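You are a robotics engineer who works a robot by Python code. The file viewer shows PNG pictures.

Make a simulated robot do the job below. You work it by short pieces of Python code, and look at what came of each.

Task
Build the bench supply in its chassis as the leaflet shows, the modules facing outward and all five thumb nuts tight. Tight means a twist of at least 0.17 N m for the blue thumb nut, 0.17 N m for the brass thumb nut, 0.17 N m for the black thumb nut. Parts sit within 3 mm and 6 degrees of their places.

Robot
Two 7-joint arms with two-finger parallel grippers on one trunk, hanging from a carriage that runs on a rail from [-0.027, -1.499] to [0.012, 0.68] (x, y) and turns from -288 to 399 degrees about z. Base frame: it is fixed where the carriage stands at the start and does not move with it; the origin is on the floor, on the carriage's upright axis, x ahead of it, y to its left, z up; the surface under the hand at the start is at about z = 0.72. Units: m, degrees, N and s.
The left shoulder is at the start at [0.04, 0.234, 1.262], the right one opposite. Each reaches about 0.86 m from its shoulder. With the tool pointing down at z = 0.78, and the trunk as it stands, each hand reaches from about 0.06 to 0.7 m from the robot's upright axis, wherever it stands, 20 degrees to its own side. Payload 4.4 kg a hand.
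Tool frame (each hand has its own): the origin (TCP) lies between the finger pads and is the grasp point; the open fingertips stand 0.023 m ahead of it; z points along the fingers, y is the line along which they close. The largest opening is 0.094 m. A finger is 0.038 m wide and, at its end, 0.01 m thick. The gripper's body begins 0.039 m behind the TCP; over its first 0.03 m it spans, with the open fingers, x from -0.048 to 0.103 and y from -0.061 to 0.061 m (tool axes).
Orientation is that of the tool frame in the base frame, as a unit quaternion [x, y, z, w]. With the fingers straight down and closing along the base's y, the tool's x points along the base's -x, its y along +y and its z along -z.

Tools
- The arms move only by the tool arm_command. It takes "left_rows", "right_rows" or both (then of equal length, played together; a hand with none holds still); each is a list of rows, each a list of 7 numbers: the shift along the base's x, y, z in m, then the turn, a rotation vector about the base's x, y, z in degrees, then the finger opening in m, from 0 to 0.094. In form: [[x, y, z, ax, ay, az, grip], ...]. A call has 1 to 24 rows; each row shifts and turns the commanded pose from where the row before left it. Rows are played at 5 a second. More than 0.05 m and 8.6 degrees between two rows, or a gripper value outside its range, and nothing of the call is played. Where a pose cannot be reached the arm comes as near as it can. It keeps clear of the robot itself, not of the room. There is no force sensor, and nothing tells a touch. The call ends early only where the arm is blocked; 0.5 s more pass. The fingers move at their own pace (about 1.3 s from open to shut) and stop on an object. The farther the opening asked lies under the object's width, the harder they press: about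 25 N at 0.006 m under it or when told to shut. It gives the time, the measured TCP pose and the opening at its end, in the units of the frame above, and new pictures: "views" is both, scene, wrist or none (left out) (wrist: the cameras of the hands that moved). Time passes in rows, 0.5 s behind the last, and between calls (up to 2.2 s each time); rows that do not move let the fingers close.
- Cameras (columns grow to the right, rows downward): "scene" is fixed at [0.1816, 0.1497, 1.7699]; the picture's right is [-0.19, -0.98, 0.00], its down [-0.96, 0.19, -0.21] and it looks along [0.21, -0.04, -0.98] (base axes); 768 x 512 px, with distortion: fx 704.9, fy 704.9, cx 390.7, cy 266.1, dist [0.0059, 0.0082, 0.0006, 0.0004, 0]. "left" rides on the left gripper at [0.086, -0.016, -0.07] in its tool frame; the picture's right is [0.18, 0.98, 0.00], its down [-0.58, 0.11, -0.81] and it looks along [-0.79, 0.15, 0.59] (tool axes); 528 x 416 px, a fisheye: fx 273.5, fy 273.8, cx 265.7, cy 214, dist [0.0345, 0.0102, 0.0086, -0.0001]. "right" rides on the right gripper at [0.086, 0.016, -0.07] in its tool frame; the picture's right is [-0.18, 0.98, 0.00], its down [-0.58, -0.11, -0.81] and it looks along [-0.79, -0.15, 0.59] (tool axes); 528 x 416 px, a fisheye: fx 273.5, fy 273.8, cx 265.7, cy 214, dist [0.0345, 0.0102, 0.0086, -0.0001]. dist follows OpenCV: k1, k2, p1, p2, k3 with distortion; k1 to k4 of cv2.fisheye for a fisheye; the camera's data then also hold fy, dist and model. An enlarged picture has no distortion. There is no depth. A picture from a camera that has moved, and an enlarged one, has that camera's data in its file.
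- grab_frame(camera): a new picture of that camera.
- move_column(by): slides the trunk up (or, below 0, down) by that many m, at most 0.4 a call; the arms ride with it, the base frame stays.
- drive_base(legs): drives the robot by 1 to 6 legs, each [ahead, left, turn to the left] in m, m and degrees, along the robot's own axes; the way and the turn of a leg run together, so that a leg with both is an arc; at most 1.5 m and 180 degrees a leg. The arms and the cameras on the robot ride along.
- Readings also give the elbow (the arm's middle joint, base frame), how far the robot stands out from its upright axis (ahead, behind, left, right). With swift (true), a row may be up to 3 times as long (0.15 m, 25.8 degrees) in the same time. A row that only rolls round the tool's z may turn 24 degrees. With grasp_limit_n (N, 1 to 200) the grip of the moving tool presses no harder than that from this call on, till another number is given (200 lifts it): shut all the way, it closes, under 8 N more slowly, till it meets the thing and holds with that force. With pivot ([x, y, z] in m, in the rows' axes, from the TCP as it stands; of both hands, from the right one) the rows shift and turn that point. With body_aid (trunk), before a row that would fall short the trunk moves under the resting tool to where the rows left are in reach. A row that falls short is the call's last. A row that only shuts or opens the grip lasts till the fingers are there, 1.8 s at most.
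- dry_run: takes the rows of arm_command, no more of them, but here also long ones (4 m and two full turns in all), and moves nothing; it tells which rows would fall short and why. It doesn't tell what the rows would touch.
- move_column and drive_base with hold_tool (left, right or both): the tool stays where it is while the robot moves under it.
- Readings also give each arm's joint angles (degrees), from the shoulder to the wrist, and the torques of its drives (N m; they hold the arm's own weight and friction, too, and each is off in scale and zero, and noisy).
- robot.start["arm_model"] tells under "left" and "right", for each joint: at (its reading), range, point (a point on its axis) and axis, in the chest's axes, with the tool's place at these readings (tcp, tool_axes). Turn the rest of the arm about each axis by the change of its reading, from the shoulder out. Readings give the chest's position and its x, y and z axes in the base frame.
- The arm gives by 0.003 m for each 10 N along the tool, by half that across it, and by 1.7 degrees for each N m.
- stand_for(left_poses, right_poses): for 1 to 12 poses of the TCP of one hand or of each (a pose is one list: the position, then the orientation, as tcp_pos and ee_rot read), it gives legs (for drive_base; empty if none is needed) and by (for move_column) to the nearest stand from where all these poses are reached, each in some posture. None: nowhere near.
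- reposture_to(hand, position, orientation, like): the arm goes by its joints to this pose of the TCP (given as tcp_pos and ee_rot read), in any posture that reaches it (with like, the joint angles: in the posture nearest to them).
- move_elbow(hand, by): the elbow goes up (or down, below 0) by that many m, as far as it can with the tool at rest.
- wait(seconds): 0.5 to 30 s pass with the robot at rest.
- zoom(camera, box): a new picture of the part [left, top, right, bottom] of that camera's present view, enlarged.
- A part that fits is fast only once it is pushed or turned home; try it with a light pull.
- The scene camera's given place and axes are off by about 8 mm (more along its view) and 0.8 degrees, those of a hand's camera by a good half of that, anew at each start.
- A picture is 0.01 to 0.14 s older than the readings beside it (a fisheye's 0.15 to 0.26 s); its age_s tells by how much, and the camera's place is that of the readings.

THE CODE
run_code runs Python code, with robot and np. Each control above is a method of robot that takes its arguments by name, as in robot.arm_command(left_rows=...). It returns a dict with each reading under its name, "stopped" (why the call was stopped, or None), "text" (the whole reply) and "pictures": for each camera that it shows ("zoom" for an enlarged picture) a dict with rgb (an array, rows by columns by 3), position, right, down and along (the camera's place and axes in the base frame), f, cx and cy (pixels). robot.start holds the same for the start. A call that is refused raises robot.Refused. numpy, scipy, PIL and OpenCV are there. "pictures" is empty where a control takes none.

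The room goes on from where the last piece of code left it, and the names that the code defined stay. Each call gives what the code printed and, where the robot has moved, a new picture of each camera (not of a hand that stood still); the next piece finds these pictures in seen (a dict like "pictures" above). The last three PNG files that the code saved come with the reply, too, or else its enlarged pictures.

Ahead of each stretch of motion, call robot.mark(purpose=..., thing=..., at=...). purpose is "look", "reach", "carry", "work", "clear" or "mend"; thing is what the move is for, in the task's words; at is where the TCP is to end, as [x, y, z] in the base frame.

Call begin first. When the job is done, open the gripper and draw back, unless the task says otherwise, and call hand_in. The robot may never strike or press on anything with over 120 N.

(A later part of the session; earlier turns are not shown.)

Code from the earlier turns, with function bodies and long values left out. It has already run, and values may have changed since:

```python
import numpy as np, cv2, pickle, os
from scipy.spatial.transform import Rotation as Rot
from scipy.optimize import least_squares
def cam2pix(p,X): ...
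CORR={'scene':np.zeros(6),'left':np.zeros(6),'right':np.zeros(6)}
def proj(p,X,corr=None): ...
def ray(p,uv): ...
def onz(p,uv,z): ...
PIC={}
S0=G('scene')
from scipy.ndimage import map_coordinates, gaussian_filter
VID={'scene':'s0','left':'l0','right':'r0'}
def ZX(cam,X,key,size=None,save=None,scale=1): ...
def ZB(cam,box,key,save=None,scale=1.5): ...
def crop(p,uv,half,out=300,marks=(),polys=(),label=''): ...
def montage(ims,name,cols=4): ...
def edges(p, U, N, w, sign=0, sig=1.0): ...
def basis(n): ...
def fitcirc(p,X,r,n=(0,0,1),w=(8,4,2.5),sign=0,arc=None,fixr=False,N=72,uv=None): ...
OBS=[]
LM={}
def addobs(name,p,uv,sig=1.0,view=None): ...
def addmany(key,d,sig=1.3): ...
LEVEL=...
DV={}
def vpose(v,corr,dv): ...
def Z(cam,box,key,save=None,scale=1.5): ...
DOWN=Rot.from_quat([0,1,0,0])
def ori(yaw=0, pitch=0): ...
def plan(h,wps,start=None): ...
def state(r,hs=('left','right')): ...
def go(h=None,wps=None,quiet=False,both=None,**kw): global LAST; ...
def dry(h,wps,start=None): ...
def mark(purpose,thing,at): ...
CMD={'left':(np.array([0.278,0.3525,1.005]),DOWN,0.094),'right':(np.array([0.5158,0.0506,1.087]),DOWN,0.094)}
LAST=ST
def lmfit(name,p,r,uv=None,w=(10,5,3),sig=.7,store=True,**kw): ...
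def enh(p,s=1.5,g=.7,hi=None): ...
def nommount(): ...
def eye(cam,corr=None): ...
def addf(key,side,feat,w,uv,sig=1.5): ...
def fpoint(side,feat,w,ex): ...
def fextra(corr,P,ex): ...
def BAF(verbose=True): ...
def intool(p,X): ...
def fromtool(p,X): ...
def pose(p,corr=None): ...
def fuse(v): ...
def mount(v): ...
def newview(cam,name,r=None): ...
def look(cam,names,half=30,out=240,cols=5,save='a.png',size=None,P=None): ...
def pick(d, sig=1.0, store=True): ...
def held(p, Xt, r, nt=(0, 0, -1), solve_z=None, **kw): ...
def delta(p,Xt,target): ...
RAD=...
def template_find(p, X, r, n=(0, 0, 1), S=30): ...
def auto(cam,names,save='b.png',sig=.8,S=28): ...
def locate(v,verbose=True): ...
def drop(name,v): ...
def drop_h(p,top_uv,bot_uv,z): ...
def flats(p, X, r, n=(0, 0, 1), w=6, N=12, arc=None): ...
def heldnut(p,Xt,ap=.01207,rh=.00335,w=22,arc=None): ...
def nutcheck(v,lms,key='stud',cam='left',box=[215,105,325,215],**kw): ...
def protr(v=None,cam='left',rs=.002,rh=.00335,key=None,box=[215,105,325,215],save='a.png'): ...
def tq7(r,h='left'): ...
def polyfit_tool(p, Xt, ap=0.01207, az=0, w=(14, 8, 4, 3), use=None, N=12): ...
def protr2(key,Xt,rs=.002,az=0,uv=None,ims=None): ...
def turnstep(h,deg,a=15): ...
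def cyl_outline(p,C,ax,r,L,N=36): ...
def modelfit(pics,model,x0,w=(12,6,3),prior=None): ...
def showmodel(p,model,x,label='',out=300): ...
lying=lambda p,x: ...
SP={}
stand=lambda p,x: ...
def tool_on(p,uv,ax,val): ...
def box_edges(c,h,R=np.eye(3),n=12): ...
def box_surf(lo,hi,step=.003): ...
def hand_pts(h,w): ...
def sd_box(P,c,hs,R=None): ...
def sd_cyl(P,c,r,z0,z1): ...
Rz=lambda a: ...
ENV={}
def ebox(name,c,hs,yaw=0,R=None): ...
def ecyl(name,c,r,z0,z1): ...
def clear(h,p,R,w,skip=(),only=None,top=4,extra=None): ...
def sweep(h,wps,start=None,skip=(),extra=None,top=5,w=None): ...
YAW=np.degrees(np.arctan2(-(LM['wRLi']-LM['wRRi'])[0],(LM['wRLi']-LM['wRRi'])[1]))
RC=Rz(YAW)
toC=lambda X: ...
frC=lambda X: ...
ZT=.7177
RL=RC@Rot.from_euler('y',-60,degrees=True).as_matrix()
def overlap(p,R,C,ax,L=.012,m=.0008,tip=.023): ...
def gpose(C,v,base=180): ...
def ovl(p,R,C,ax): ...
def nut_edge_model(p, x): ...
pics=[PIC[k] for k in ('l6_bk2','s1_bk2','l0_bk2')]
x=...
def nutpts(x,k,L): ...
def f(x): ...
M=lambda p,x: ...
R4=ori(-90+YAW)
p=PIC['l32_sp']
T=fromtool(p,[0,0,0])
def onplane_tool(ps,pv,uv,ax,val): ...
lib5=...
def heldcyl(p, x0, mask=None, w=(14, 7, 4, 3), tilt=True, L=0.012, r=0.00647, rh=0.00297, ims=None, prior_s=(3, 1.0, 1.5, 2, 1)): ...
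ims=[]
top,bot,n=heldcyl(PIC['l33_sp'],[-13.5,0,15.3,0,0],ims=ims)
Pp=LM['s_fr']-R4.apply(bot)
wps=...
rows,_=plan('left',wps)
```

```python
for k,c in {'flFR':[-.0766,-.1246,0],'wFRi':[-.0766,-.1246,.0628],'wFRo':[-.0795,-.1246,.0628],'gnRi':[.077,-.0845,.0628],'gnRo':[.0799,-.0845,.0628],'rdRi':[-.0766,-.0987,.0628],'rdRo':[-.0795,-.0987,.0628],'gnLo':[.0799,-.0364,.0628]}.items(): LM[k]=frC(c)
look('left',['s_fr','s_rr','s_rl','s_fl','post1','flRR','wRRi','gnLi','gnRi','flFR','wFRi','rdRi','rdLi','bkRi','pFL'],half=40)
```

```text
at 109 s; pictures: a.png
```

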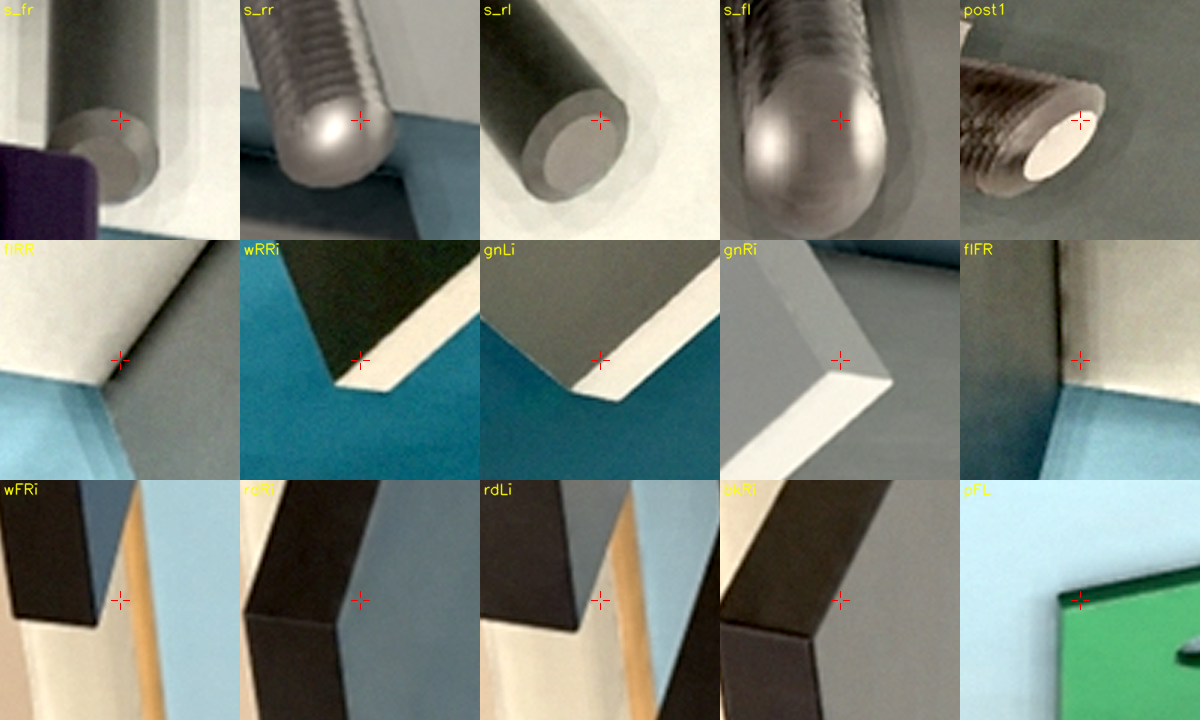

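```python
pick({'s_fr':(103,167),'s_rl':(577,155),'post1':(1060,145),'flRR':(101,385),'wRRi':(334,386),'gnLi':(570,392),'gnRi':(829,371),'flFR':(1062,382),'wFRi':(97,628),'rdRi':(335,623),'rdLi':(579,632),'bkRi':(812,638),'pFL':(1060,606)})
pick({'s_rr':(338,146),'s_fl':(816,170)},2.5)
addobs('gnRi',PIC['s_chR'],(584,84),1.2); addobs('flFR',PIC['l15_fw2'],(1013,148),1.3)
LEVEL[0]+=['gnRi','rdLi','bkRi','rdRi','wFRi']; LEVEL[1]+=['flFR']; LEVEL.append(['s_rr','s_fl'])
sd=BAF()
for k in ['stud','post1','post2','s_rl','s_rr','s_fl','s_fr','flRL','flRR','flFR','gnLi','gnRi','wRRi','rdLi','bkRi']: print(k,LM[k],(toC(LM[k])*1000).round(1),sd[k].round(1) if k in sd else '')
p=PIC['l34_sp']; ims=[]; top,bot,n=heldcyl(p,[-13.9,0.2,15,0,0],ims=ims); montage(ims,'b.png')
print(DV['l34'],'d',LM['s_fr']-fromtool(p,bot),'track',fromtool(p,[0,0,0])-CMD['left'][0])
```

```text
scene mm [2.9651 1.3988 8.924 ] deg [0.1753 1.0711 0.2369] sd [1.74 1.82 1.17] [0.1  0.1  0.05]
left mm [-1.6749  1.0035 -5.901 ] deg [-0.2553  0.0019 -0.0695] sd [0.13 0.34 0.37] [0.05 0.05 0.04]
right mm [-0.719   1.4486  6.8687] deg [0.0007 0.0346 0.2087] sd [1.47 1.44 1.28] [0.22 0.14 0.13]
rms 0.5678573787898159 bad [('matRL', 'l1', np.float64(1.7)), ('barLi', 'l0', np.float64(1.6)), ('lidFL', 'l0', np.float64(1.3)), ('flRR', 'l0', np.float64(1.3)), ('blue', 'l0', np.float64(1.2)), ('gyLi', 'l0', np.float64(1.2))] ex [ 0.0003 -0.     -0.0001  0.0004  0.0009  0.0002  0.002  -0.0005 -0.007 ]
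stud [0.2861 0.2031 0.7894] [ 1.7 67.6 57.1] [0.2 0.2 0.5]
post1 [0.3176 0.1345 0.8116] [34.5 -0.4 79.2] [0.3 0.2 0.5]
post2 [0.2478 0.1358 0.8114] [-35.3  -0.5  79.1] [0.3 0.2 0.5]
s_rl [0.312  0.0946 0.7515] [ 29.7 -40.3  19.1] [0.3 0.3 0.6]
s_rr [0.3106 0.0269 0.7582] [  29.6 -108.1   25.9] [0.5 0.5 0.7]
s_fl [0.2522 0.0957 0.7582] [-30.2 -40.4  25.9] [0.4 0.4 0.7]
s_fr [0.2508 0.0283 0.7516] [ -30.2 -107.9   19.2] [0.3 0.4 0.6]
flRL [0.3622 0.2583 0.7327] [ 76.6 124.3   0.3] [0.3 0.2 0.6]
flRR [0.3575 0.0092 0.7326] [  76.8 -124.8    0.3] [0.4 0.4 0.6]
flFR [0.2035 0.0123 0.7326] [ -77.2 -124.7    0.3] [0.4 0.5 0.6]
gnLi [0.3591 0.0974 0.7955] [ 76.7 -36.6  63.2] [0.4 0.3 0.5]
gnRi [0.3582 0.0504 0.7955] [ 76.8 -83.6  63.1] [0.4 0.3 0.5]
wRRi [0.3574 0.0091 0.7956] [  76.8 -124.9   63.2] [0.4 0.4 0.5]
rdLi [0.2044 0.0556 0.7955] [-77.2 -81.4  63.2] [0.4 0.4 0.5]
bkRi [0.2049 0.0833 0.7955] [-77.2 -53.8  63.2] [0.4 0.3 0.5]
spacer top [-14.42   0.29  15.6 ] tilt [ 0.8 -0.2] bottom [-14.25   0.34  27.6 ] res 0.4
[ 0.0002  0.0006 -0.0003  0.0004  0.0006 -0.0005] d [-0.0011 -0.0015 -0.0426] track [ 0.0006  0.0011 -0.0011]
at 109 s; pictures: b.png
```

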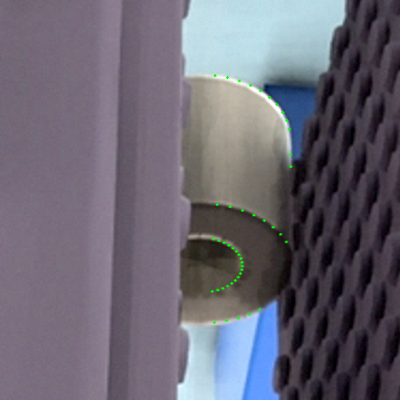

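```python
YAW=np.degrees(np.arctan2(-(LM['flRL']-LM['flRR'])[0],(LM['flRL']-LM['flRR'])[1])); RC=Rz(YAW); OC=(LM['flRL']+LM['flFR'])/2; print(YAW,OC)
for k,c in {'wFRo':[-.0799,-.1247,.0629],'gnRo':[.0799,-.0835,.0629],'rdRo':[-.0799,-.0985,.0629],'gnLo':[.0799,-.0364,.0629],'flFL':[-.0769,.1247,0],'wFLi':[-.0769,.1247,.0629]}.items(): LM[k]=frC(c)
# corner edges in chassis axes: across the wall, along the wall, vertical
CORN={'wRLi':(1,-1,-1),'gyLi':(1,1,-1),'gyRi':(1,-1,-1),'gnLi':(1,1,-1),'gnRi':(1,-1,-1),'wRRi':(1,1,-1),
      'wFRi':(-1,1,-1),'rdRi':(-1,-1,-1),'rdLi':(-1,1,-1),'bkRi':(-1,-1,-1),'bkLi':(-1,1,-1),'buRi':(-1,-1,-1),'buLi':(-1,1,-1),'orRi':(-1,-1,-1),'orLi':(-1,1,-1),'wFLi':(-1,-1,-1),
      'flRL':(-1,-1,1),'flRR':(-1,1,1),'flFR':(1,1,1),'flFL':(1,-1,1)}
def grads(p):
    if '_g' not in p:
        s=np.stack([gaussian_filter(p['rgb'][...,c].astype(float),1.3) for c in range(3)],-1); s=np.sqrt(s+4)
        p['_g']=(np.gradient(s,axis=1),np.gradient(s,axis=0))
    return p['_g']
def shift_find(p,P,T,S=24):
    U=proj(p,P); Tp=proj(p,P+1e-5*T)-U; Nn=np.c_[Tp[:,1],-Tp[:,0]]; Nn/=np.linalg.norm(Nn,axis=1)[:,None]
    gx,gy=grads(p); H,W=gx.shape[:2]; o=np.arange(-S,S+1); ox,oy=np.meshgrid(o,o); sc=0
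    for u,nn in zip(U,Nn):
        x=np.clip(np.round(u[0]+ox).astype(int),0,W-1);y=np.clip(np.round(u[1]+oy).astype(int),0,H-1)
        sc=sc+np.sqrt(np.linalg.norm(gx[y,x]*nn[0]+gy[y,x]*nn[1],axis=-1))
    i=np.unravel_index(sc.argmax(),sc.shape); sh=np.array([ox[i],oy[i]],float)
    E,g=edges(p,U+sh,Nn,2.5); wt=np.clip(g/(np.percentile(g,50)+1e-6),0,1)
    s=least_squares(lambda x:wt*((U+x-E)*Nn).sum(1),sh,loss='cauchy',f_scale=.7); return s.x,U+s.x
def corner_model(n):
    P=[];T=[]
    for d in np.diag(CORN[n])@RC.T:
        for s in np.linspace(.0004,.0027,8): P.append(LM[n]+d*s);T.append(d)
    return np.array(P),np.array(T)
def auto2(cam,names,save='b.png',S=24,sig=1.0):
    ims=[];got=[]
    for n in names:
        p=None
        for q in got:
            uv=proj(q,LM[n])[0]; H,W=q['rgb'].shape[:2]
            if 60<uv[0]<W-60 and 60<uv[1]<H-60: p=q;break
        if p is None: p=ZX(cam,LM[n],VID[cam]+'_'+n); got.append(p)
        if n in CORN:
            sh,U=shift_find(p,*corner_model(n),S); uv=proj(p,LM[n])[0]+sh
        else:
            f=fitcirc(p,LM[n],RAD[n],uv=template_find(p,LM[n],RAD[n],S=S),w=(3,2.5),fixr=True); uv=f['uv'];U=f['E']
        addobs(n,p,uv,sig); ims.append(crop(p,uv,max(30,1.3*np.abs(U-uv).max()),150,[uv],[U],n))
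    v=VID[cam]; locate(v,False)
    for it in range(3):
        ob=[o for o in OBS if o[1]==v and o[0] in LM]; c,R=vpose(v,CORR,DV[v]); e=[]
        for o in ob:
            d=(LM[o[0]]-c)@R; L=np.linalg.norm(d); e.append(np.linalg.norm(d/L-o[2])/np.hypot(o[3],.0001/L))
        i=int(np.argmax(e))
        if e[i]>3.5 and len(ob)>3: print('dropped',ob[i][0],round(e[i],1)); drop(ob[i][0],v); locate(v,False)
        else: break
    locate(v)
    if save: montage(ims,save,8)
    return ims
d=LM['s_fr']-fromtool(p,(bot+np.array([-.0139,.0002,.0272]))/2); print(d)
r=go('left',[dict(d=[d[0],d[1],-.024],n=3),dict(d=[0,0,d[2]+.024+.0035],n=3),dict(n=1)])
newview('left','l35'); p=ZB('left',[220,110,320,210],'l35_sp','a.png',1.3)
ims=auto2('left',['flRR','wRRi','gnLi','gnRi','flFR','wFRi','rdLi','bkRi'],None)
top,bot,n=heldcyl(p,[-14.1,0.2,15.3,0,0],ims=ims); ims[-1]=cv2.resize(ims[-1],(150,150)); montage(ims,'b.png',9)
print('d',LM['s_fr']-fromtool(p,bot),'track',fromtool(p,[0,0,0])-CMD['left'][0])
```

```text
-1.0991527520676982 [0.2829 0.1353 0.7327]
[-0.001  -0.0016 -0.0428]
left t=110.7 tcp [0.2495 0.0412 0.7828] err mm [-0.6  0.  -0.9] deg [ 0.08 -0.08 -0.16] w 0.012 
   q [40.6, 25.0, -98.1, 115.8, 36.9, -86.1, 5.0] tq [13.35, 0.46, 5.65, 5.22, -0.04, 0.11, 0.03]
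dropped wFRi 11.6
dropped gnLi 8.9
locate l35 [-0.1537 -0.2593  1.2698] [-0.0345 -0.0087  0.0043] res [0.3 0.5 0.3 0.5 0.2 0.3]
spacer top [-13.91   0.19  15.19] tilt [0.4 0.1] bottom [-13.83   0.17  27.19] res 0.22
d [ 0.0007  0.0006 -0.0056] track [0.0001 0.0003 0.0007]
at 111 s; pictures: scene, left, a.png, b.png
```

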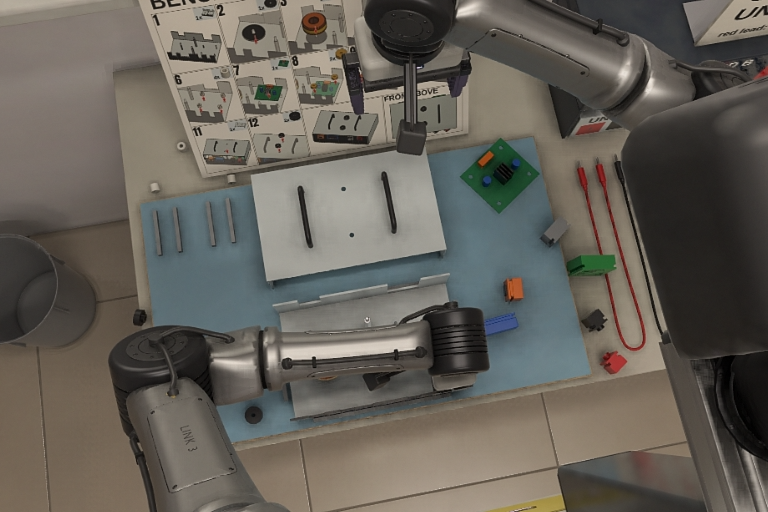

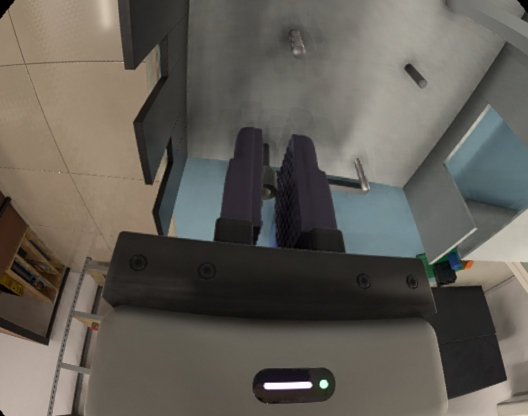

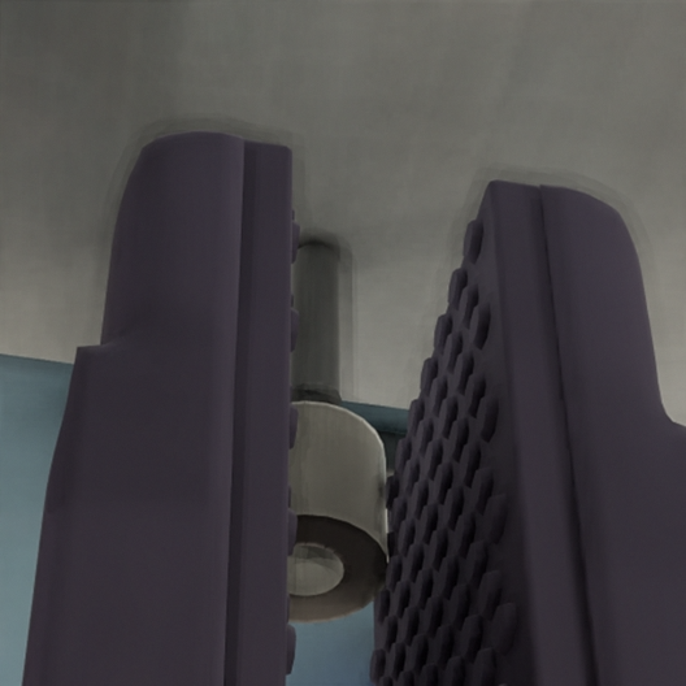

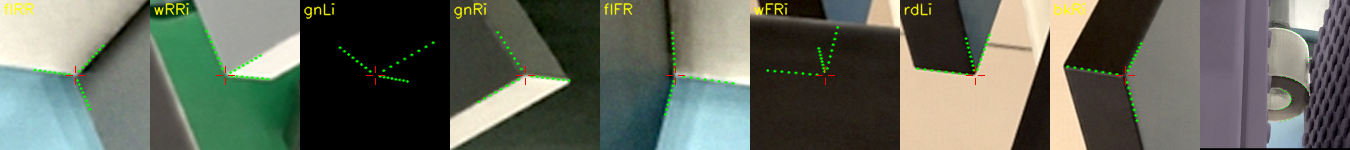

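```python
r=go('left',[dict(d=[.0007,.0006,-.003],n=1),dict(d=[0,0,-.006],n=3),dict(d=[0,0,-.014],n=3),dict(n=1)])
newview('left','l36'); p=ZB('left',[220,110,320,210],'l36_sp','a.png',1.0)
ims=[]; heldcyl(p,[-13.9,0.2,15.2,0,0],ims=ims)
C=np.r_[LM['sp1'][:2],ZT+.006]; res=[]
for yaw in list(range(-110,-69,10))+list(range(40,91,5)):
  for pitch in (0,-5,-7,-9,5,8):
    R=ori(yaw,pitch); Rm=R.as_matrix()
    for dx in (.014,-.014):
        low=min((Rm@[x,0,.024])[2] for x in(-.019,.019)); z0=ZT+.0015-low
        u=Rm[:,0].copy();u[2]=0;u/=np.linalg.norm(u); tipc=Rm@[0,0,.021]
        p=np.r_[(C+u*dx-tipc)[:2],z0]; c=clear('left',p,R,.020,only=['leaflet','leaffoot'],top=1)[0]
        res.append((c[0],yaw,pitch,dx,round(ovl(p,R,C,[0,0,1]),1),c[1]))
for pt in (0,-5,-7,-9,5,8): print(sorted([r for r in res if r[2]==pt])[::-1][:3])
```

```text
left t=112.5 tcp [0.2499 0.0429 0.7599] err mm [-0.9  1.1 -0.8] deg [-0.08 -0.08 -0.16] w 0.012 
   q [39.3, 24.8, -98.7, 112.3, 35.4, -83.2, 3.8] tq [13.02, 1.44, 5.13, 4.21, -0.04, -0.32, 0.0]
spacer top [-13.25   0.01  14.53] tilt [-0.  -0.1] bottom [-13.26   0.04  26.53] res 0.11
[(-1.8, 55, 0, -0.014, 10.0, 'cam'), (-1.9, 75, 0, -0.014, 10.0, 'cam'), (-1.9, 65, 0, -0.014, 10.0, 'cam')]
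[(-1.8, -100, -5, 0.014, 7.1, 'body'), (-1.9, 90, -5, -0.014, 9.6, 'cam'), (-1.9, 65, -5, -0.014, 9.6, 'body')]
[(-0.0, -100, -7, 0.014, 6.0, 'body'), (-1.2, -90, -7, 0.014, 6.0, 'body'), (-1.2, -110, -7, 0.014, 6.0, 'body')]
[(2.5, -100, -9, 0.014, 4.9, 'body'), (1.6, -110, -9, 0.014, 4.9, 'body'), (1.3, -90, -9, 0.014, 4.9, 'body')]
[(-1.6, 50, 5, -0.014, 7.1, 'cam'), (-1.7, 45, 5, -0.014, 7.1, 'cam'), (-1.8, 70, 5, -0.014, 7.1, 'cam')]
[(-0.9, 45, 8, -0.014, 5.4, 'cam'), (-1.3, 50, 8, -0.014, 5.4, 'cam'), (-1.6, 65, 8, -0.014, 5.4, 'cam')]
at 113 s; pictures: scene, left, a.png
```

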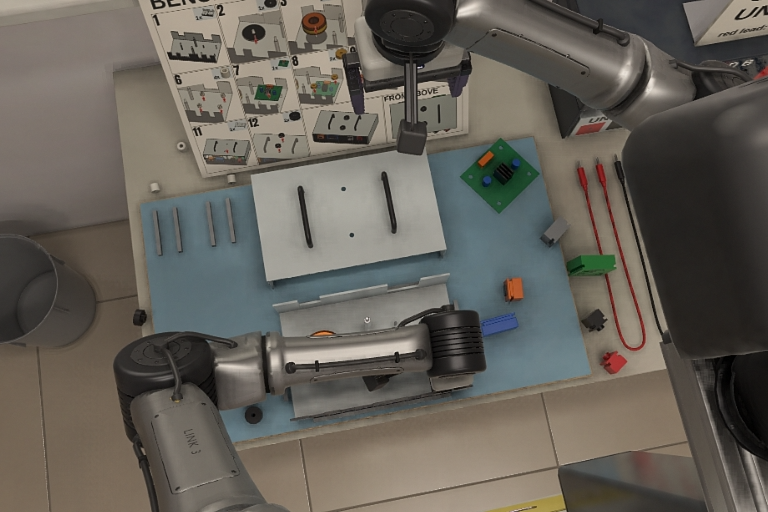

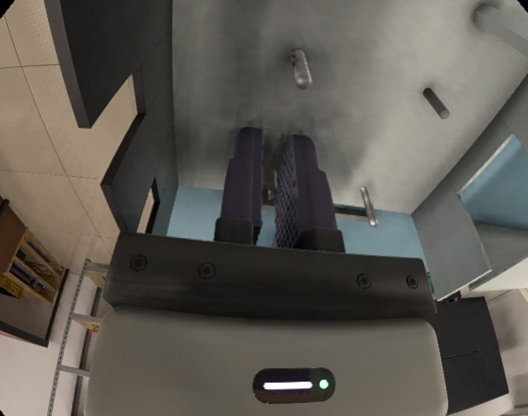

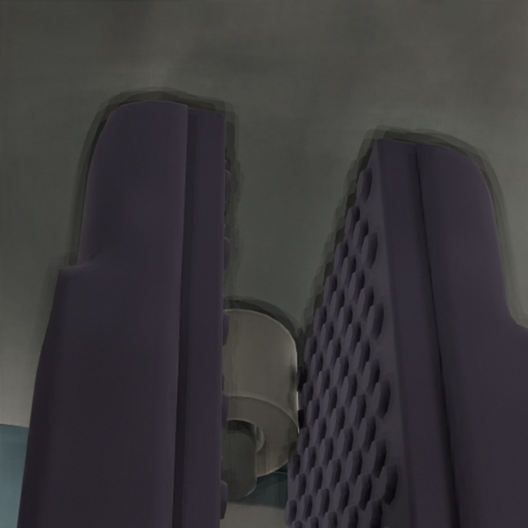

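```python
def sp1pose(yaw=-100,pitch=-10,dx=.0145,h=.0012):
    R=ori(yaw,pitch); Rm=R.as_matrix(); C=np.r_[LM['sp1'][:2],ZT+.006]
    low=min((Rm@[x,0,.024])[2] for x in(-.019,.019)); u=Rm[:,0].copy();u[2]=0;u/=np.linalg.norm(u)
    p=np.r_[(C+u*dx-Rm@[0,0,.021])[:2],ZT+h-low]; return p,R
ZT=.7181
P1,R1=sp1pose(); print(P1,clear('left',P1,R1,.02,skip=['sp1']),ovl(P1,R1,np.r_[LM['sp1'][:2],ZT+.006],[0,0,1]))
P2,R2=gpose(SP['sp2'][:3]/1000,[SP['sp2'][3],0,52,0,4.5]); print(P2,clear('left',P2,R2,.02,skip=['sp2']),ovl(P2,R2,SP['sp2'][:3]/1000,[1,0,0]))
P3,R3=gpose(SP['sp3'][:3]/1000,[-8,5.9,49,-2.4,4]); print(P3,clear('left',P3,R3,.019,skip=['sp3'],top=6))
for P,R in [(P1,R1),(P2,R2),(P3,R3)]:
    print(robot.stand_for(left_poses=[[float(x) for x in np.r_[P,R.as_quat()]],[float(x) for x in np.r_[P+[0,0,.06],R.as_quat()]]])['text'])
dry('left',[dict(d=[0,0,.1]),dict(p=P1+[-.1,0,.1]),dict(p=P1+[0,0,.04],R=R1),dict(p=P1)])
```

```text
[0.6542 0.3804 0.7462] [(1.6, 'finger', 'table'), (4.0, 'body', 'leaflet'), (17.5, 'finger', 'leaffoot'), (23.7, 'wrist', 'leaflet')] 4.531120331950207
[0.5859 0.412  0.749 ] [(1.5, 'body', 'railb1'), (1.6, 'finger', 'table'), (2.7, 'body', 'railb0'), (4.2, 'finger', 'mat')] 7.966804979253112
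[0.5758 0.2998 0.7497] [(-0.1, 'finger', 'leaflet'), (0.2, 'finger', 'table'), (1.0, 'finger', 'mat'), (1.2, 'body', 'lid'), (1.2, 'finger', 'wood'), (4.7, 'body', 'rail0')]
legs: [[0.0, 0.0, -30.0]]
by: -0.3
legs: []
by: -0.1
legs: []
by: -0.1
left hand would fall short: row 3, 4 (row 3: the arm is stretched; short by 0.013 m and 1.0 degrees; the last pose is in reach with the trunk moved by -0.1 m; with body_aid the robot looks for a place from which the rows are in reach)
at 113 s; pictures: scene
```

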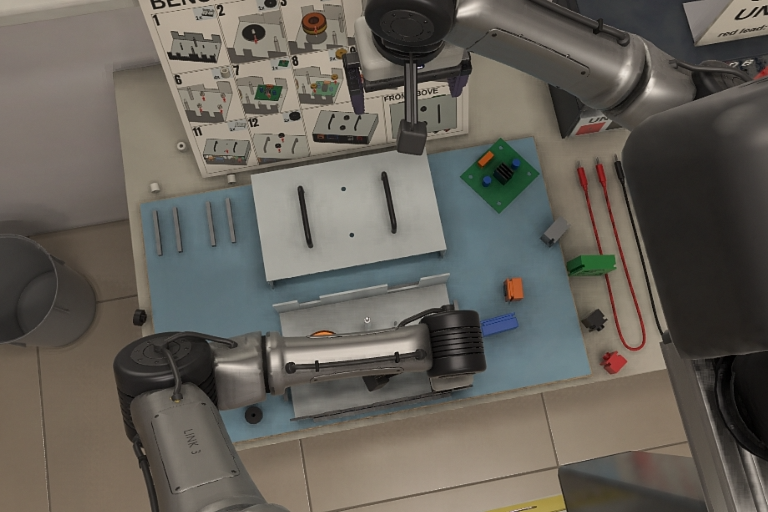

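```python
mark('clear','spacer',CMD['left'][0]+[0,0,.09])
wps=[dict(g=.021,n=1),dict(d=[0,0,.025],n=1),dict(d=[0,0,.072],n=2),dict(p=[.29,.10,.87],n=2),dict(p=[.55,.375,.87],R=R1,n=9),dict(p=[.59,.40,.85],n=2)]
sweep('left',wps,skip=['s_fr'])
mark('reach','spacer',P1)
r=go('left',wps)
r=robot.move_column(by=-.12,hold_tool='left'); LAST=r; print(r['text'])
```

```text
[(4.3, 'finger', 'floor', 0), (4.5, 'body', 'front', 0), (7.1, 'finger', 'mat', 0), (8.7, 'finger', 'wood', 0), (9.9, 'cam', 'post2', 0)] rows 17
left t=117.0 tcp [0.5893 0.4006 0.8508] err mm [-0.7  0.6  0.8] deg [-0.15  0.34 -0.21] w 0.021 
   q [60.6, 44.9, -79.6, 59.4, 88.2, -70.3, -89.0] tq [22.94, 6.87, 6.99, 0.4, 0.08, 0.16, 0.02]
time: 119.5
left_tcp_pos: [0.59, 0.4004, 0.852]
left_ee_rot: [0.764, 0.64, -0.068, 0.055]
left_width: 0.021
left_joint angles: [70.0, 51.8, -78.3, 72.4, 89.5, -80.9, -81.5]
left_joint torques: [21.64, 4.68, 8.51, -0.08, 0.15, 0.13, 0.04]
left_elbow: [0.2843, 0.5097, 1.0607]
right_tcp_pos: [0.5162, 0.0511, 0.9686]
right_ee_rot: [0.0, 1.0, 0.0, 0.0]
right_width: 0.094
right_joint angles: [66.0, 2.5, -59.1, 86.1, 61.2, -115.2, 70.4]
right_joint torques: [21.65, -2.3, 6.19, 3.91, 0.09, 0.13, 0.05]
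right_elbow: [0.3882, -0.2232, 1.0052]
trunk travel left (down, up): [-0.279, 0.491]
robot x, y, heading: [0.0004, 0.0032, 0.1]
stands out: [0.645, 0.094, 0.581, 0.306]
chest position: [0.0008, 0.0008, 1.1431]
chest axes: [[1.0, 0.0, 0.0], [0.0, 1.0, 0.0], [0.0, 0.0, 1.0]]
at 120 s; pictures: scene, right, left
```

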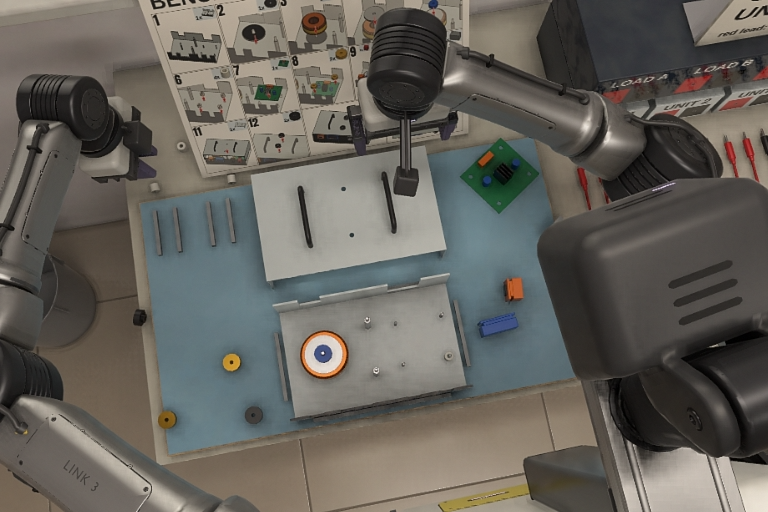

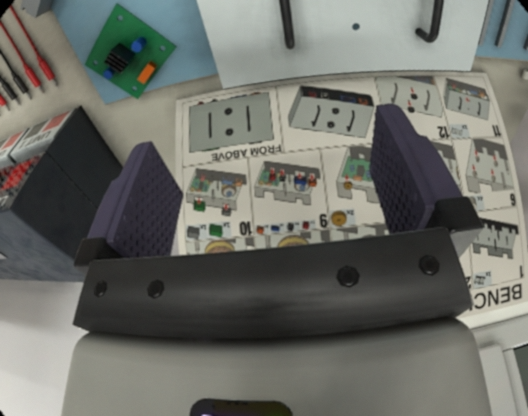

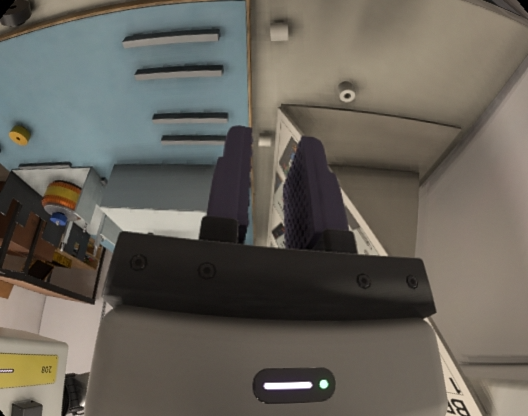

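```python
CMD['right']=(np.array([.516,.0508,.968]),DOWN,.094); CMD['left']=(np.array([.59,.4003,.851]),R1,.021)
newview('left','l37'); newview('right','r1')
p=ZB('left',[225,90,313,178],'l37_tr','a.png',1.8)
LM['lidH1']=onz(dict(S0,view='s0'),(343.5,189),.7892); LM['lidH2']=onz(dict(S0,view='s0'),(352,235),.7892)
RAD.update({k:.003 for k in('hRL','hRR','hFR','hFL')}); RAD.update(lidH1=.0035,lidH2=.0035)
ims=auto('right',['hRL','hRR','hFR','hFL','lidH1'],None,S=22)
newview('scene','s0'); ims+=auto('scene',['hRL','hRR','hFR','hFL','lidH1','lidH2'],None,S=12); montage(ims,'b.png',6)
ZB('right',[110,125,198,213],'fRB_94',scale=1); ZB('right',[335,95,423,183],'fRA_94',scale=1)
montage([enh(PIC['fRB_94'],1.4,1,130),enh(PIC['fRA_94'],1.4,1,130)],'c.png')
```

```text
hRL d 6.31 res 0.032 off px [-2.7 -0.8]
hRR d 6.17 res 0.032 off px [-3.2 -0.1]
hFR d 6.32 res 0.045 off px [-3.3 -0.4]
hFL d 5.86 res 0.132 off px [-4.3 -3.9]
lidH1 d 6.9 res 0.013 off px [ 2.4 -2.6]
hRL d 6.03 res 0.077 off px [-0.5  0.1]
hRR d 6.15 res 0.058 off px [0.1 0.6]
hFR d 6.14 res 0.072 off px [-0.1 -0. ]
hFL d 5.67 res 0.05 off px [-0.   1.2]
lidH1 d 6.89 res 0.016 off px [-0.5 -0.3]
lidH2 d 6.9 res 0.024 off px [-1.5  0.2]
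at 120 s; pictures: a.png, b.png, c.png
```

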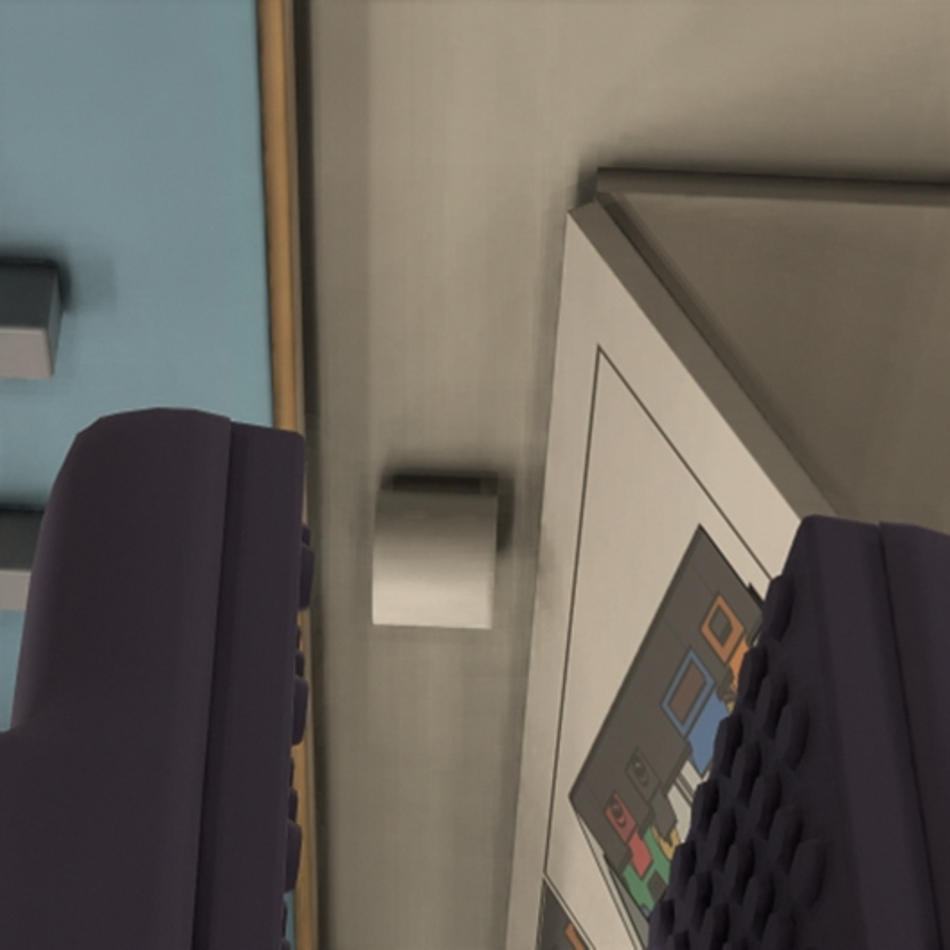

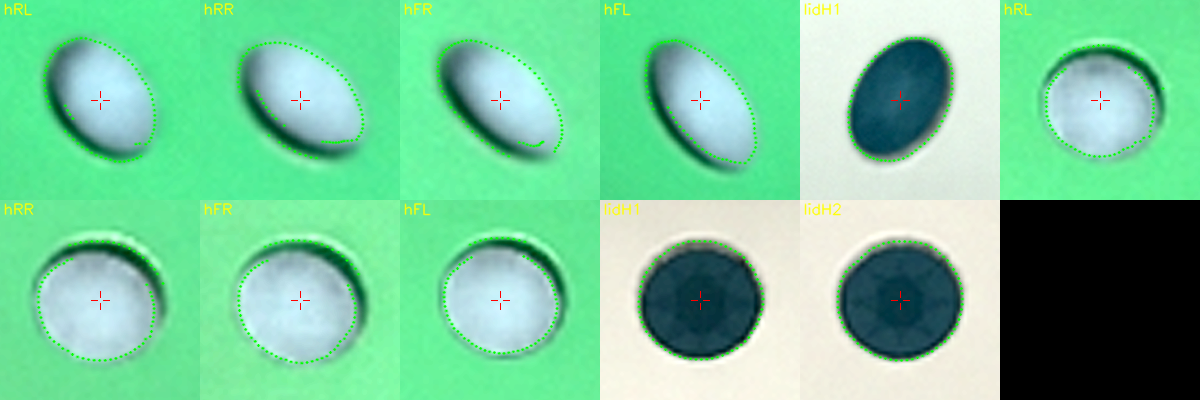

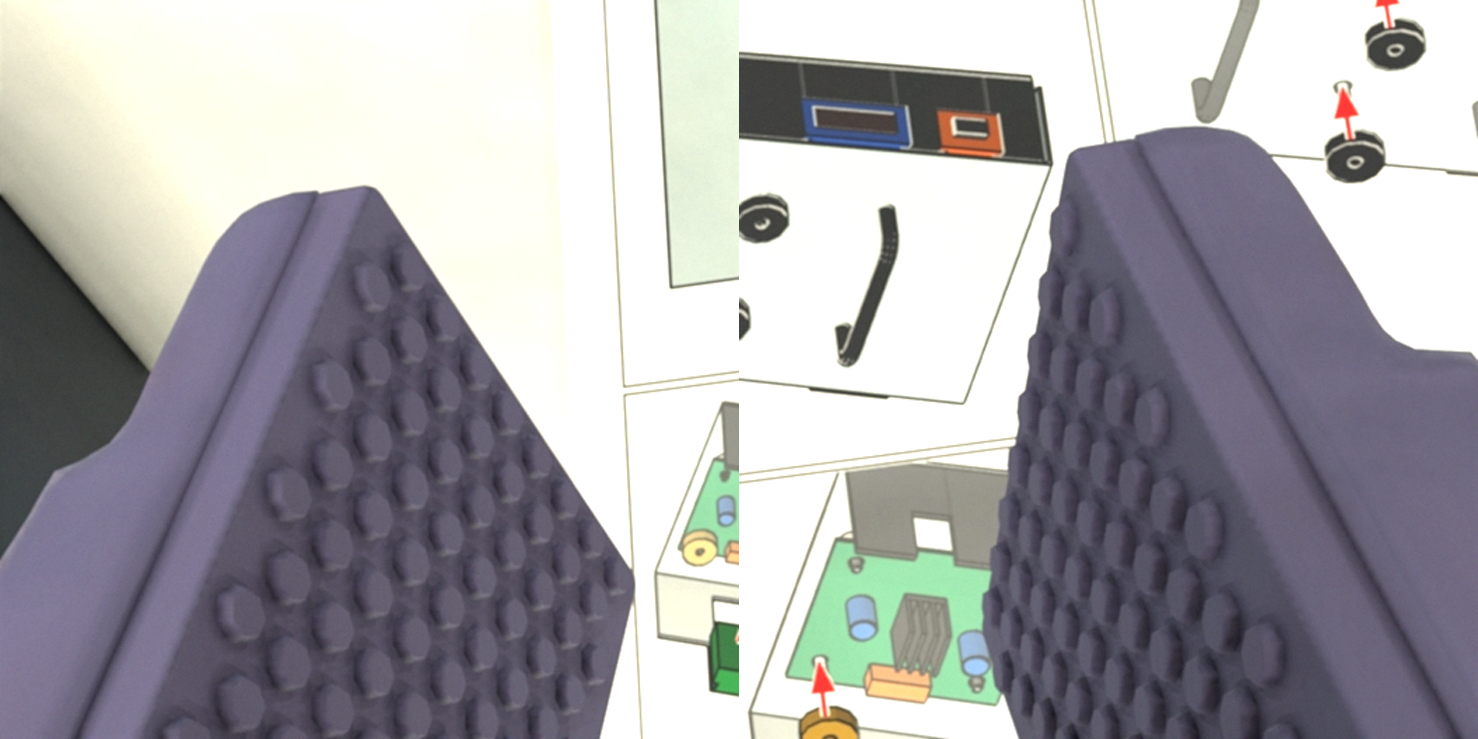

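```python
addf('fRB_94',-1,'near',.094,(375,186),3);addf('fRB_94',-1,'far',.094,(635,583),3);addf('fRB_94',-1,'seam',.094,(318,192));addf('fRB_94',-1,'sh',.094,(53,473))
addf('fRA_94',1,'near',.094,(331,151),3);addf('fRA_94',1,'seam',.094,(398,139));addf('fRA_94',1,'sh',.094,(733,353),3)
addobs('lfNut',PIC['fRA_94'],np.array((656,49))/1.4,1.2)
addmany('l37_tr',{'lfBL':(567,211),'lfBLi':(599,346)},1.5); auto('left',['sp1','br1'],None,S=20)
for k in ('hRL','hRR','hFR','hFL'):
    for i,o in enumerate(OBS):
        if o[0]==k and o[1] in('r1',): OBS[i]=(o[0],o[1],o[2],o[3]*2.5)
OBS[:]=[o for o in OBS if o[1]!='l35']
sd=BAF(); print(eye('right')[0],eye('left')[0],LM['sp1'],LM['lfBL'],LM['lfBLi'],LM['lfX'],LM['matRL'])
pics=[PIC[k] for k in ['s_sp','l9_sp3','l1_disc','l37_tr']]; x,res=modelfit(pics,lying,SP['sp3'],w=(6,4,3)); SP['sp3']=x; print(x,res)
pics=[PIC[k] for k in ['s_sp','l1_sp','l2_sp2']]; x,res=modelfit(pics,lying,SP['sp2'],w=(6,4,3)); SP['sp2']=x; print(x,res)
p=PIC['l37_tr']; print('wood edge',onz(p,[(287,20),(301,400)],LM['matRL'][2]),'mat edge',onz(p,[(256,20),(272,400)],.7298),'leaf edge',onz(p,[(537,560),(513,880)],LM['lfBL'][2]))
P1,R1=sp1pose()
wps=[dict(p=P1+[-.015,.012,.065],n=2),dict(p=P1+[0,.002,.04],n=2),dict(p=P1+[0,.001,.02],n=2),dict(n=1)]
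sweep('left',wps); r=go('left',wps); newview('left','l38'); ZB('left',[205,100,335,230],'l38_sp','a.png',1.6)
```

```text
sp1 d 13.0 res 0.03 off px [1.5 3.4]
br1 d 5.51 res 0.012 off px [0.5 3.1]
scene mm [2.1197 1.8195 8.0692] deg [0.2074 1.1274 0.2156] sd [1.57 1.74 0.92] [0.1  0.09 0.05]
left mm [-1.779   1.1046 -6.0913] deg [-0.2667  0.0078 -0.0732] sd [0.13 0.31 0.33] [0.05 0.05 0.03]
right mm [-0.3595  2.9252  7.4019] deg [0.1537 0.0293 0.1294] sd [0.25 0.35 0.36] [0.1  0.09 0.06]
rms 0.5658595031355622 bad [('matRL', 'l1', np.float64(1.8)), ('barLi', 'l0', np.float64(1.6)), ('lidFL', 'l0', np.float64(1.3)), ('barLo', 's0', np.float64(1.3)), ('lidFL', 's0', np.float64(1.2)), ('blue', 'l0', np.float64(1.2))] ex [ 0.0002  0.0001 -0.      0.0003  0.001   0.0001  0.0021 -0.0005 -0.0072]
[ 0.0785  0.0143 -0.0686] [ 0.0899 -0.0186 -0.0751] [0.6513 0.3625 0.7302] [0.5951 0.3389 0.7237] [0.5984 0.3298 0.73  ] [0.6398 0.2493 0.8056] [0.5725 0.4389 0.7285]
Traceback (most recent call last):
  File "code84", line 10, in <module>
    pics=[PIC[k] for k in ['s_sp','l9_sp3','l1_disc','l37_tr']]; x,res=modelfit(pics,lying,SP['sp3'],w=(6,4,3)); SP['sp3']=x; print(x,res)
                                                                       ~~~~~~~~^^^^^^^^^^^^^^^^^^^^^^^^^^^^^^^^
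  File "code64", line 21, in modelfit
    s=least_squares(f,x,loss='cauchy',f_scale=max(.7,ww/5),x_scale='jac'); x=s.x
  File "code64", line 18, in f
    r=[wt*((proj(p,model(p,x)[0])-E)*Nn).sum(1) for p,(E,Nn,wt) in zip(pics,data)]
            ~~~~~~~~~~~~~~~~~~~~~^~
ValueError: operands could not be broadcast together with shapes (70,2) (52,2)
at 120 s; pictures: 371_zoom.png, 372_zoom.png
```

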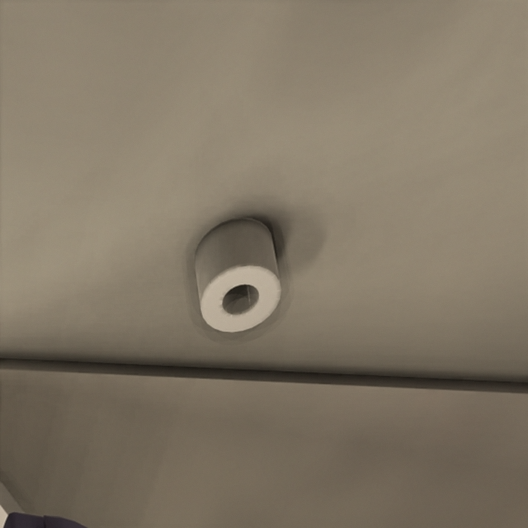

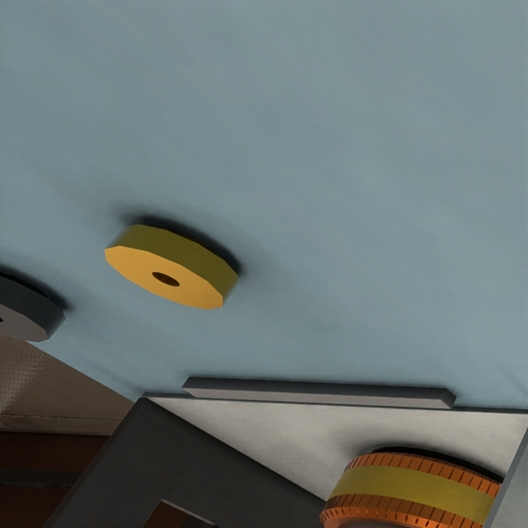

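```python
pics=[PIC[k] for k in ['s_sp','l9_sp3','l1_disc']]; x,res=modelfit(pics,lying,SP['sp3'],w=(6,4,3)); SP['sp3']=x; print(x,res)
pics=[PIC[k] for k in ['s_sp','l1_sp','l2_sp2']]; x,res=modelfit(pics,lying,SP['sp2'],w=(6,4,3)); SP['sp2']=x; print(x,res)
p=PIC['l37_tr']; print('sp3 ends',onz(p,[(374,560),(495,563)],.7285)); print('wood edge',onz(p,[(287,20),(301,400)],LM['matRL'][2]),'mat edge',onz(p,[(256,20),(272,400)],.7300),'leaf edge',onz(p,[(537,560),(513,880)],LM['lfBL'][2]))
ZT=.7182
P1,R1=sp1pose()
wps=[dict(p=P1+[-.015,.012,.065],n=2),dict(p=P1+[0,.002,.04],n=2),dict(p=P1+[0,.001,.02],n=2),dict(n=1)]
sweep('left',wps); r=go('left',wps); newview('left','l38'); ZB('left',[205,100,335,230],'l38_sp','a.png',1.6)
```

```text
[583.6714 295.7487 724.2951  -0.7096   6.484   12.0387] 0.30277462606690286
[592.9465 412.431  724.2609   4.7142   6.4758  11.9825] 0.4827824405960422
sp3 ends [[0.5781 0.3    0.7285]
 [0.59   0.3001 0.7285]]
wood edge [[0.5722 0.3607 0.7285]
 [0.5717 0.3208 0.7285]] mat edge [[0.57   0.3618 0.73  ]
 [0.5692 0.3223 0.73  ]] leaf edge [[0.5942 0.2954 0.7237]
 [0.5935 0.2401 0.7237]]
[(2.7, 'body', 'leaflet', 4), (15.6, 'finger', 'sp1', 5), (21.7, 'finger', 'table', 5), (25.2, 'finger', 'leaflet', 3), (28.2, 'wrist', 'leaflet', 5)] rows 7
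left t=121.1 tcp [0.6549 0.3807 0.7665] err mm [ 0.5 -0.6  0.2] deg [-0.    0.18 -0.04] w 0.021 
   q [66.6, 33.0, -77.3, 39.8, 88.0, -76.0, -96.4] tq [25.59, 4.62, 5.66, 0.78, 0.1, 0.19, 0.08]
at 121 s; pictures: scene, left, a.png
```

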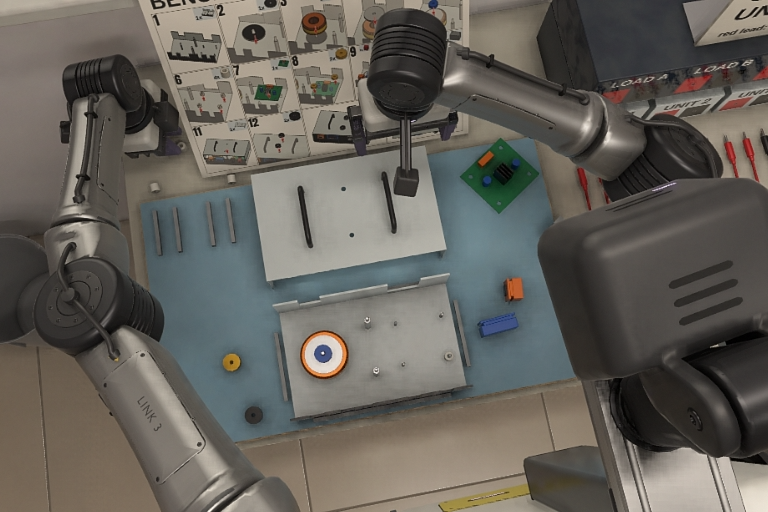

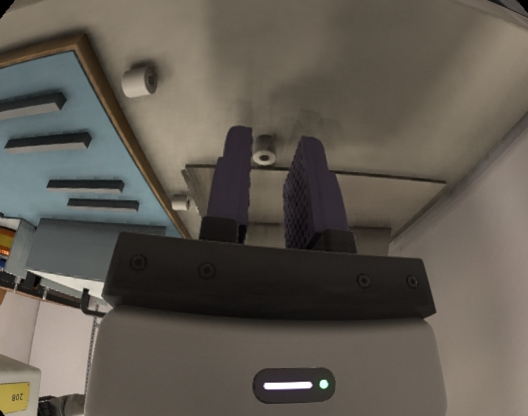

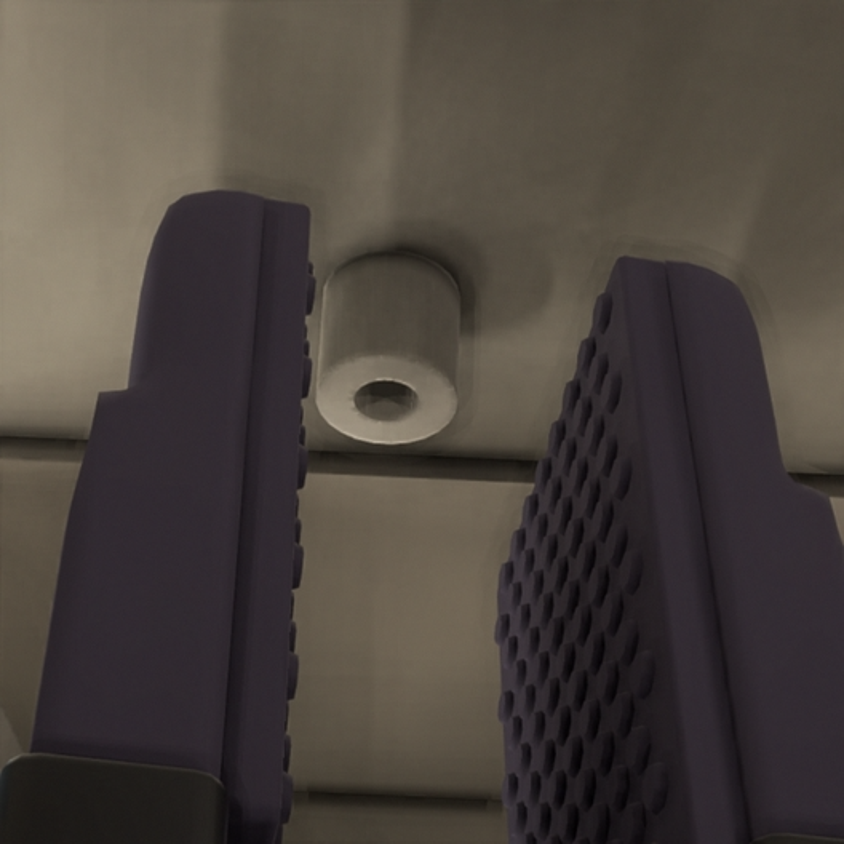

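```python
p=PIC['l38_sp']; st=lambda p,x:cyl_outline(p,x[:3]/1000,[0,0,1],.00647,.012)
x,res=modelfit([p],st,LM['sp1']*1000-[0,0,6],w=(16,8,4,3)); off=x/1000-(LM['sp1']-[0,0,.006]); print(x,res,off)
addobs('sp1',p,proj(p,x/1000+[0,0,.006])[0],.8); auto2('left',[],None) if 0 else None
q=ZX('left',SP['sp2'][:3]/1000,'l38_sp2'); ly=lambda p,x:lying(p,np.r_[x,SP['sp2'][3:]]); x2,res=modelfit([q],ly,SP['sp2'][:3],w=(16,8,4,3)); print(x2-SP['sp2'][:3],res)
LM['sp2c']=SP['sp2'][:3]/1000; addobs('sp2c',q,proj(q,x2/1000)[0],1.5); locate('l38')
T=fromtool(p,[0,0,0]); print('tcp',T,'to go',P1-T,'track',T-CMD['left'][0]); montage([showmodel(p,st,x+DV['l38'][:3]*1000),showmodel(q,ly,SP['sp2'][:3])],'b.png')
```

```text
[650.9797 361.46   723.9284] 0.25607495790868745 [-0.0003 -0.001  -0.0003]
[-0.0842 -0.9359 -0.1688] 0.2619292617474724
locate l38 [0.1776 0.6187 0.0371] [0.0231 0.0123 0.001 ] res [0.7 1.2]
tcp [0.6548 0.3809 0.7662] to go [-0.0004 -0.0006 -0.0199] track [ 0.0004 -0.0004 -0.0001]
at 121 s; pictures: b.png
```

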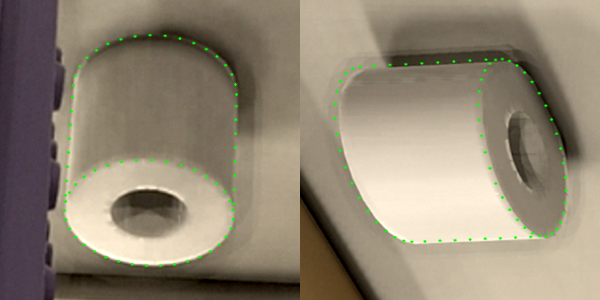

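```python
r=go('left',[dict(d=[-.0004,-.0009,-.012],n=2),dict(d=[0,0,-.0082],n=3),dict(n=1),dict(g=.005,n=1)])
newview('left','l39'); p=ZB('left',[220,110,320,210],'l39_sp','a.png',1.3)
ims=[]; top,bot,n=heldcyl(p,[-14,0,19,-10,0],ims=ims,prior_s=(3,1,3,20,1)); montage(ims,'b.png'); print(R1.apply(n))
```

```text
left t=123.6 tcp [0.6532 0.3812 0.7467] err mm [-0.8  0.8  0.6] deg [-0.    0.18 -0.04] w 0.0113 
   q [65.2, 31.2, -76.8, 36.1, 87.8, -74.5, -98.6] tq [25.39, 4.18, 5.27, 0.37, 0.13, 0.07, 0.03]
spacer top [-14.01   0.39  18.71] tilt [-5.9  0.1] bottom [-15.23   0.37  30.65] res 0.81
[0.049  0.269  0.9619]
at 124 s; pictures: scene, left, a.png, b.png
```

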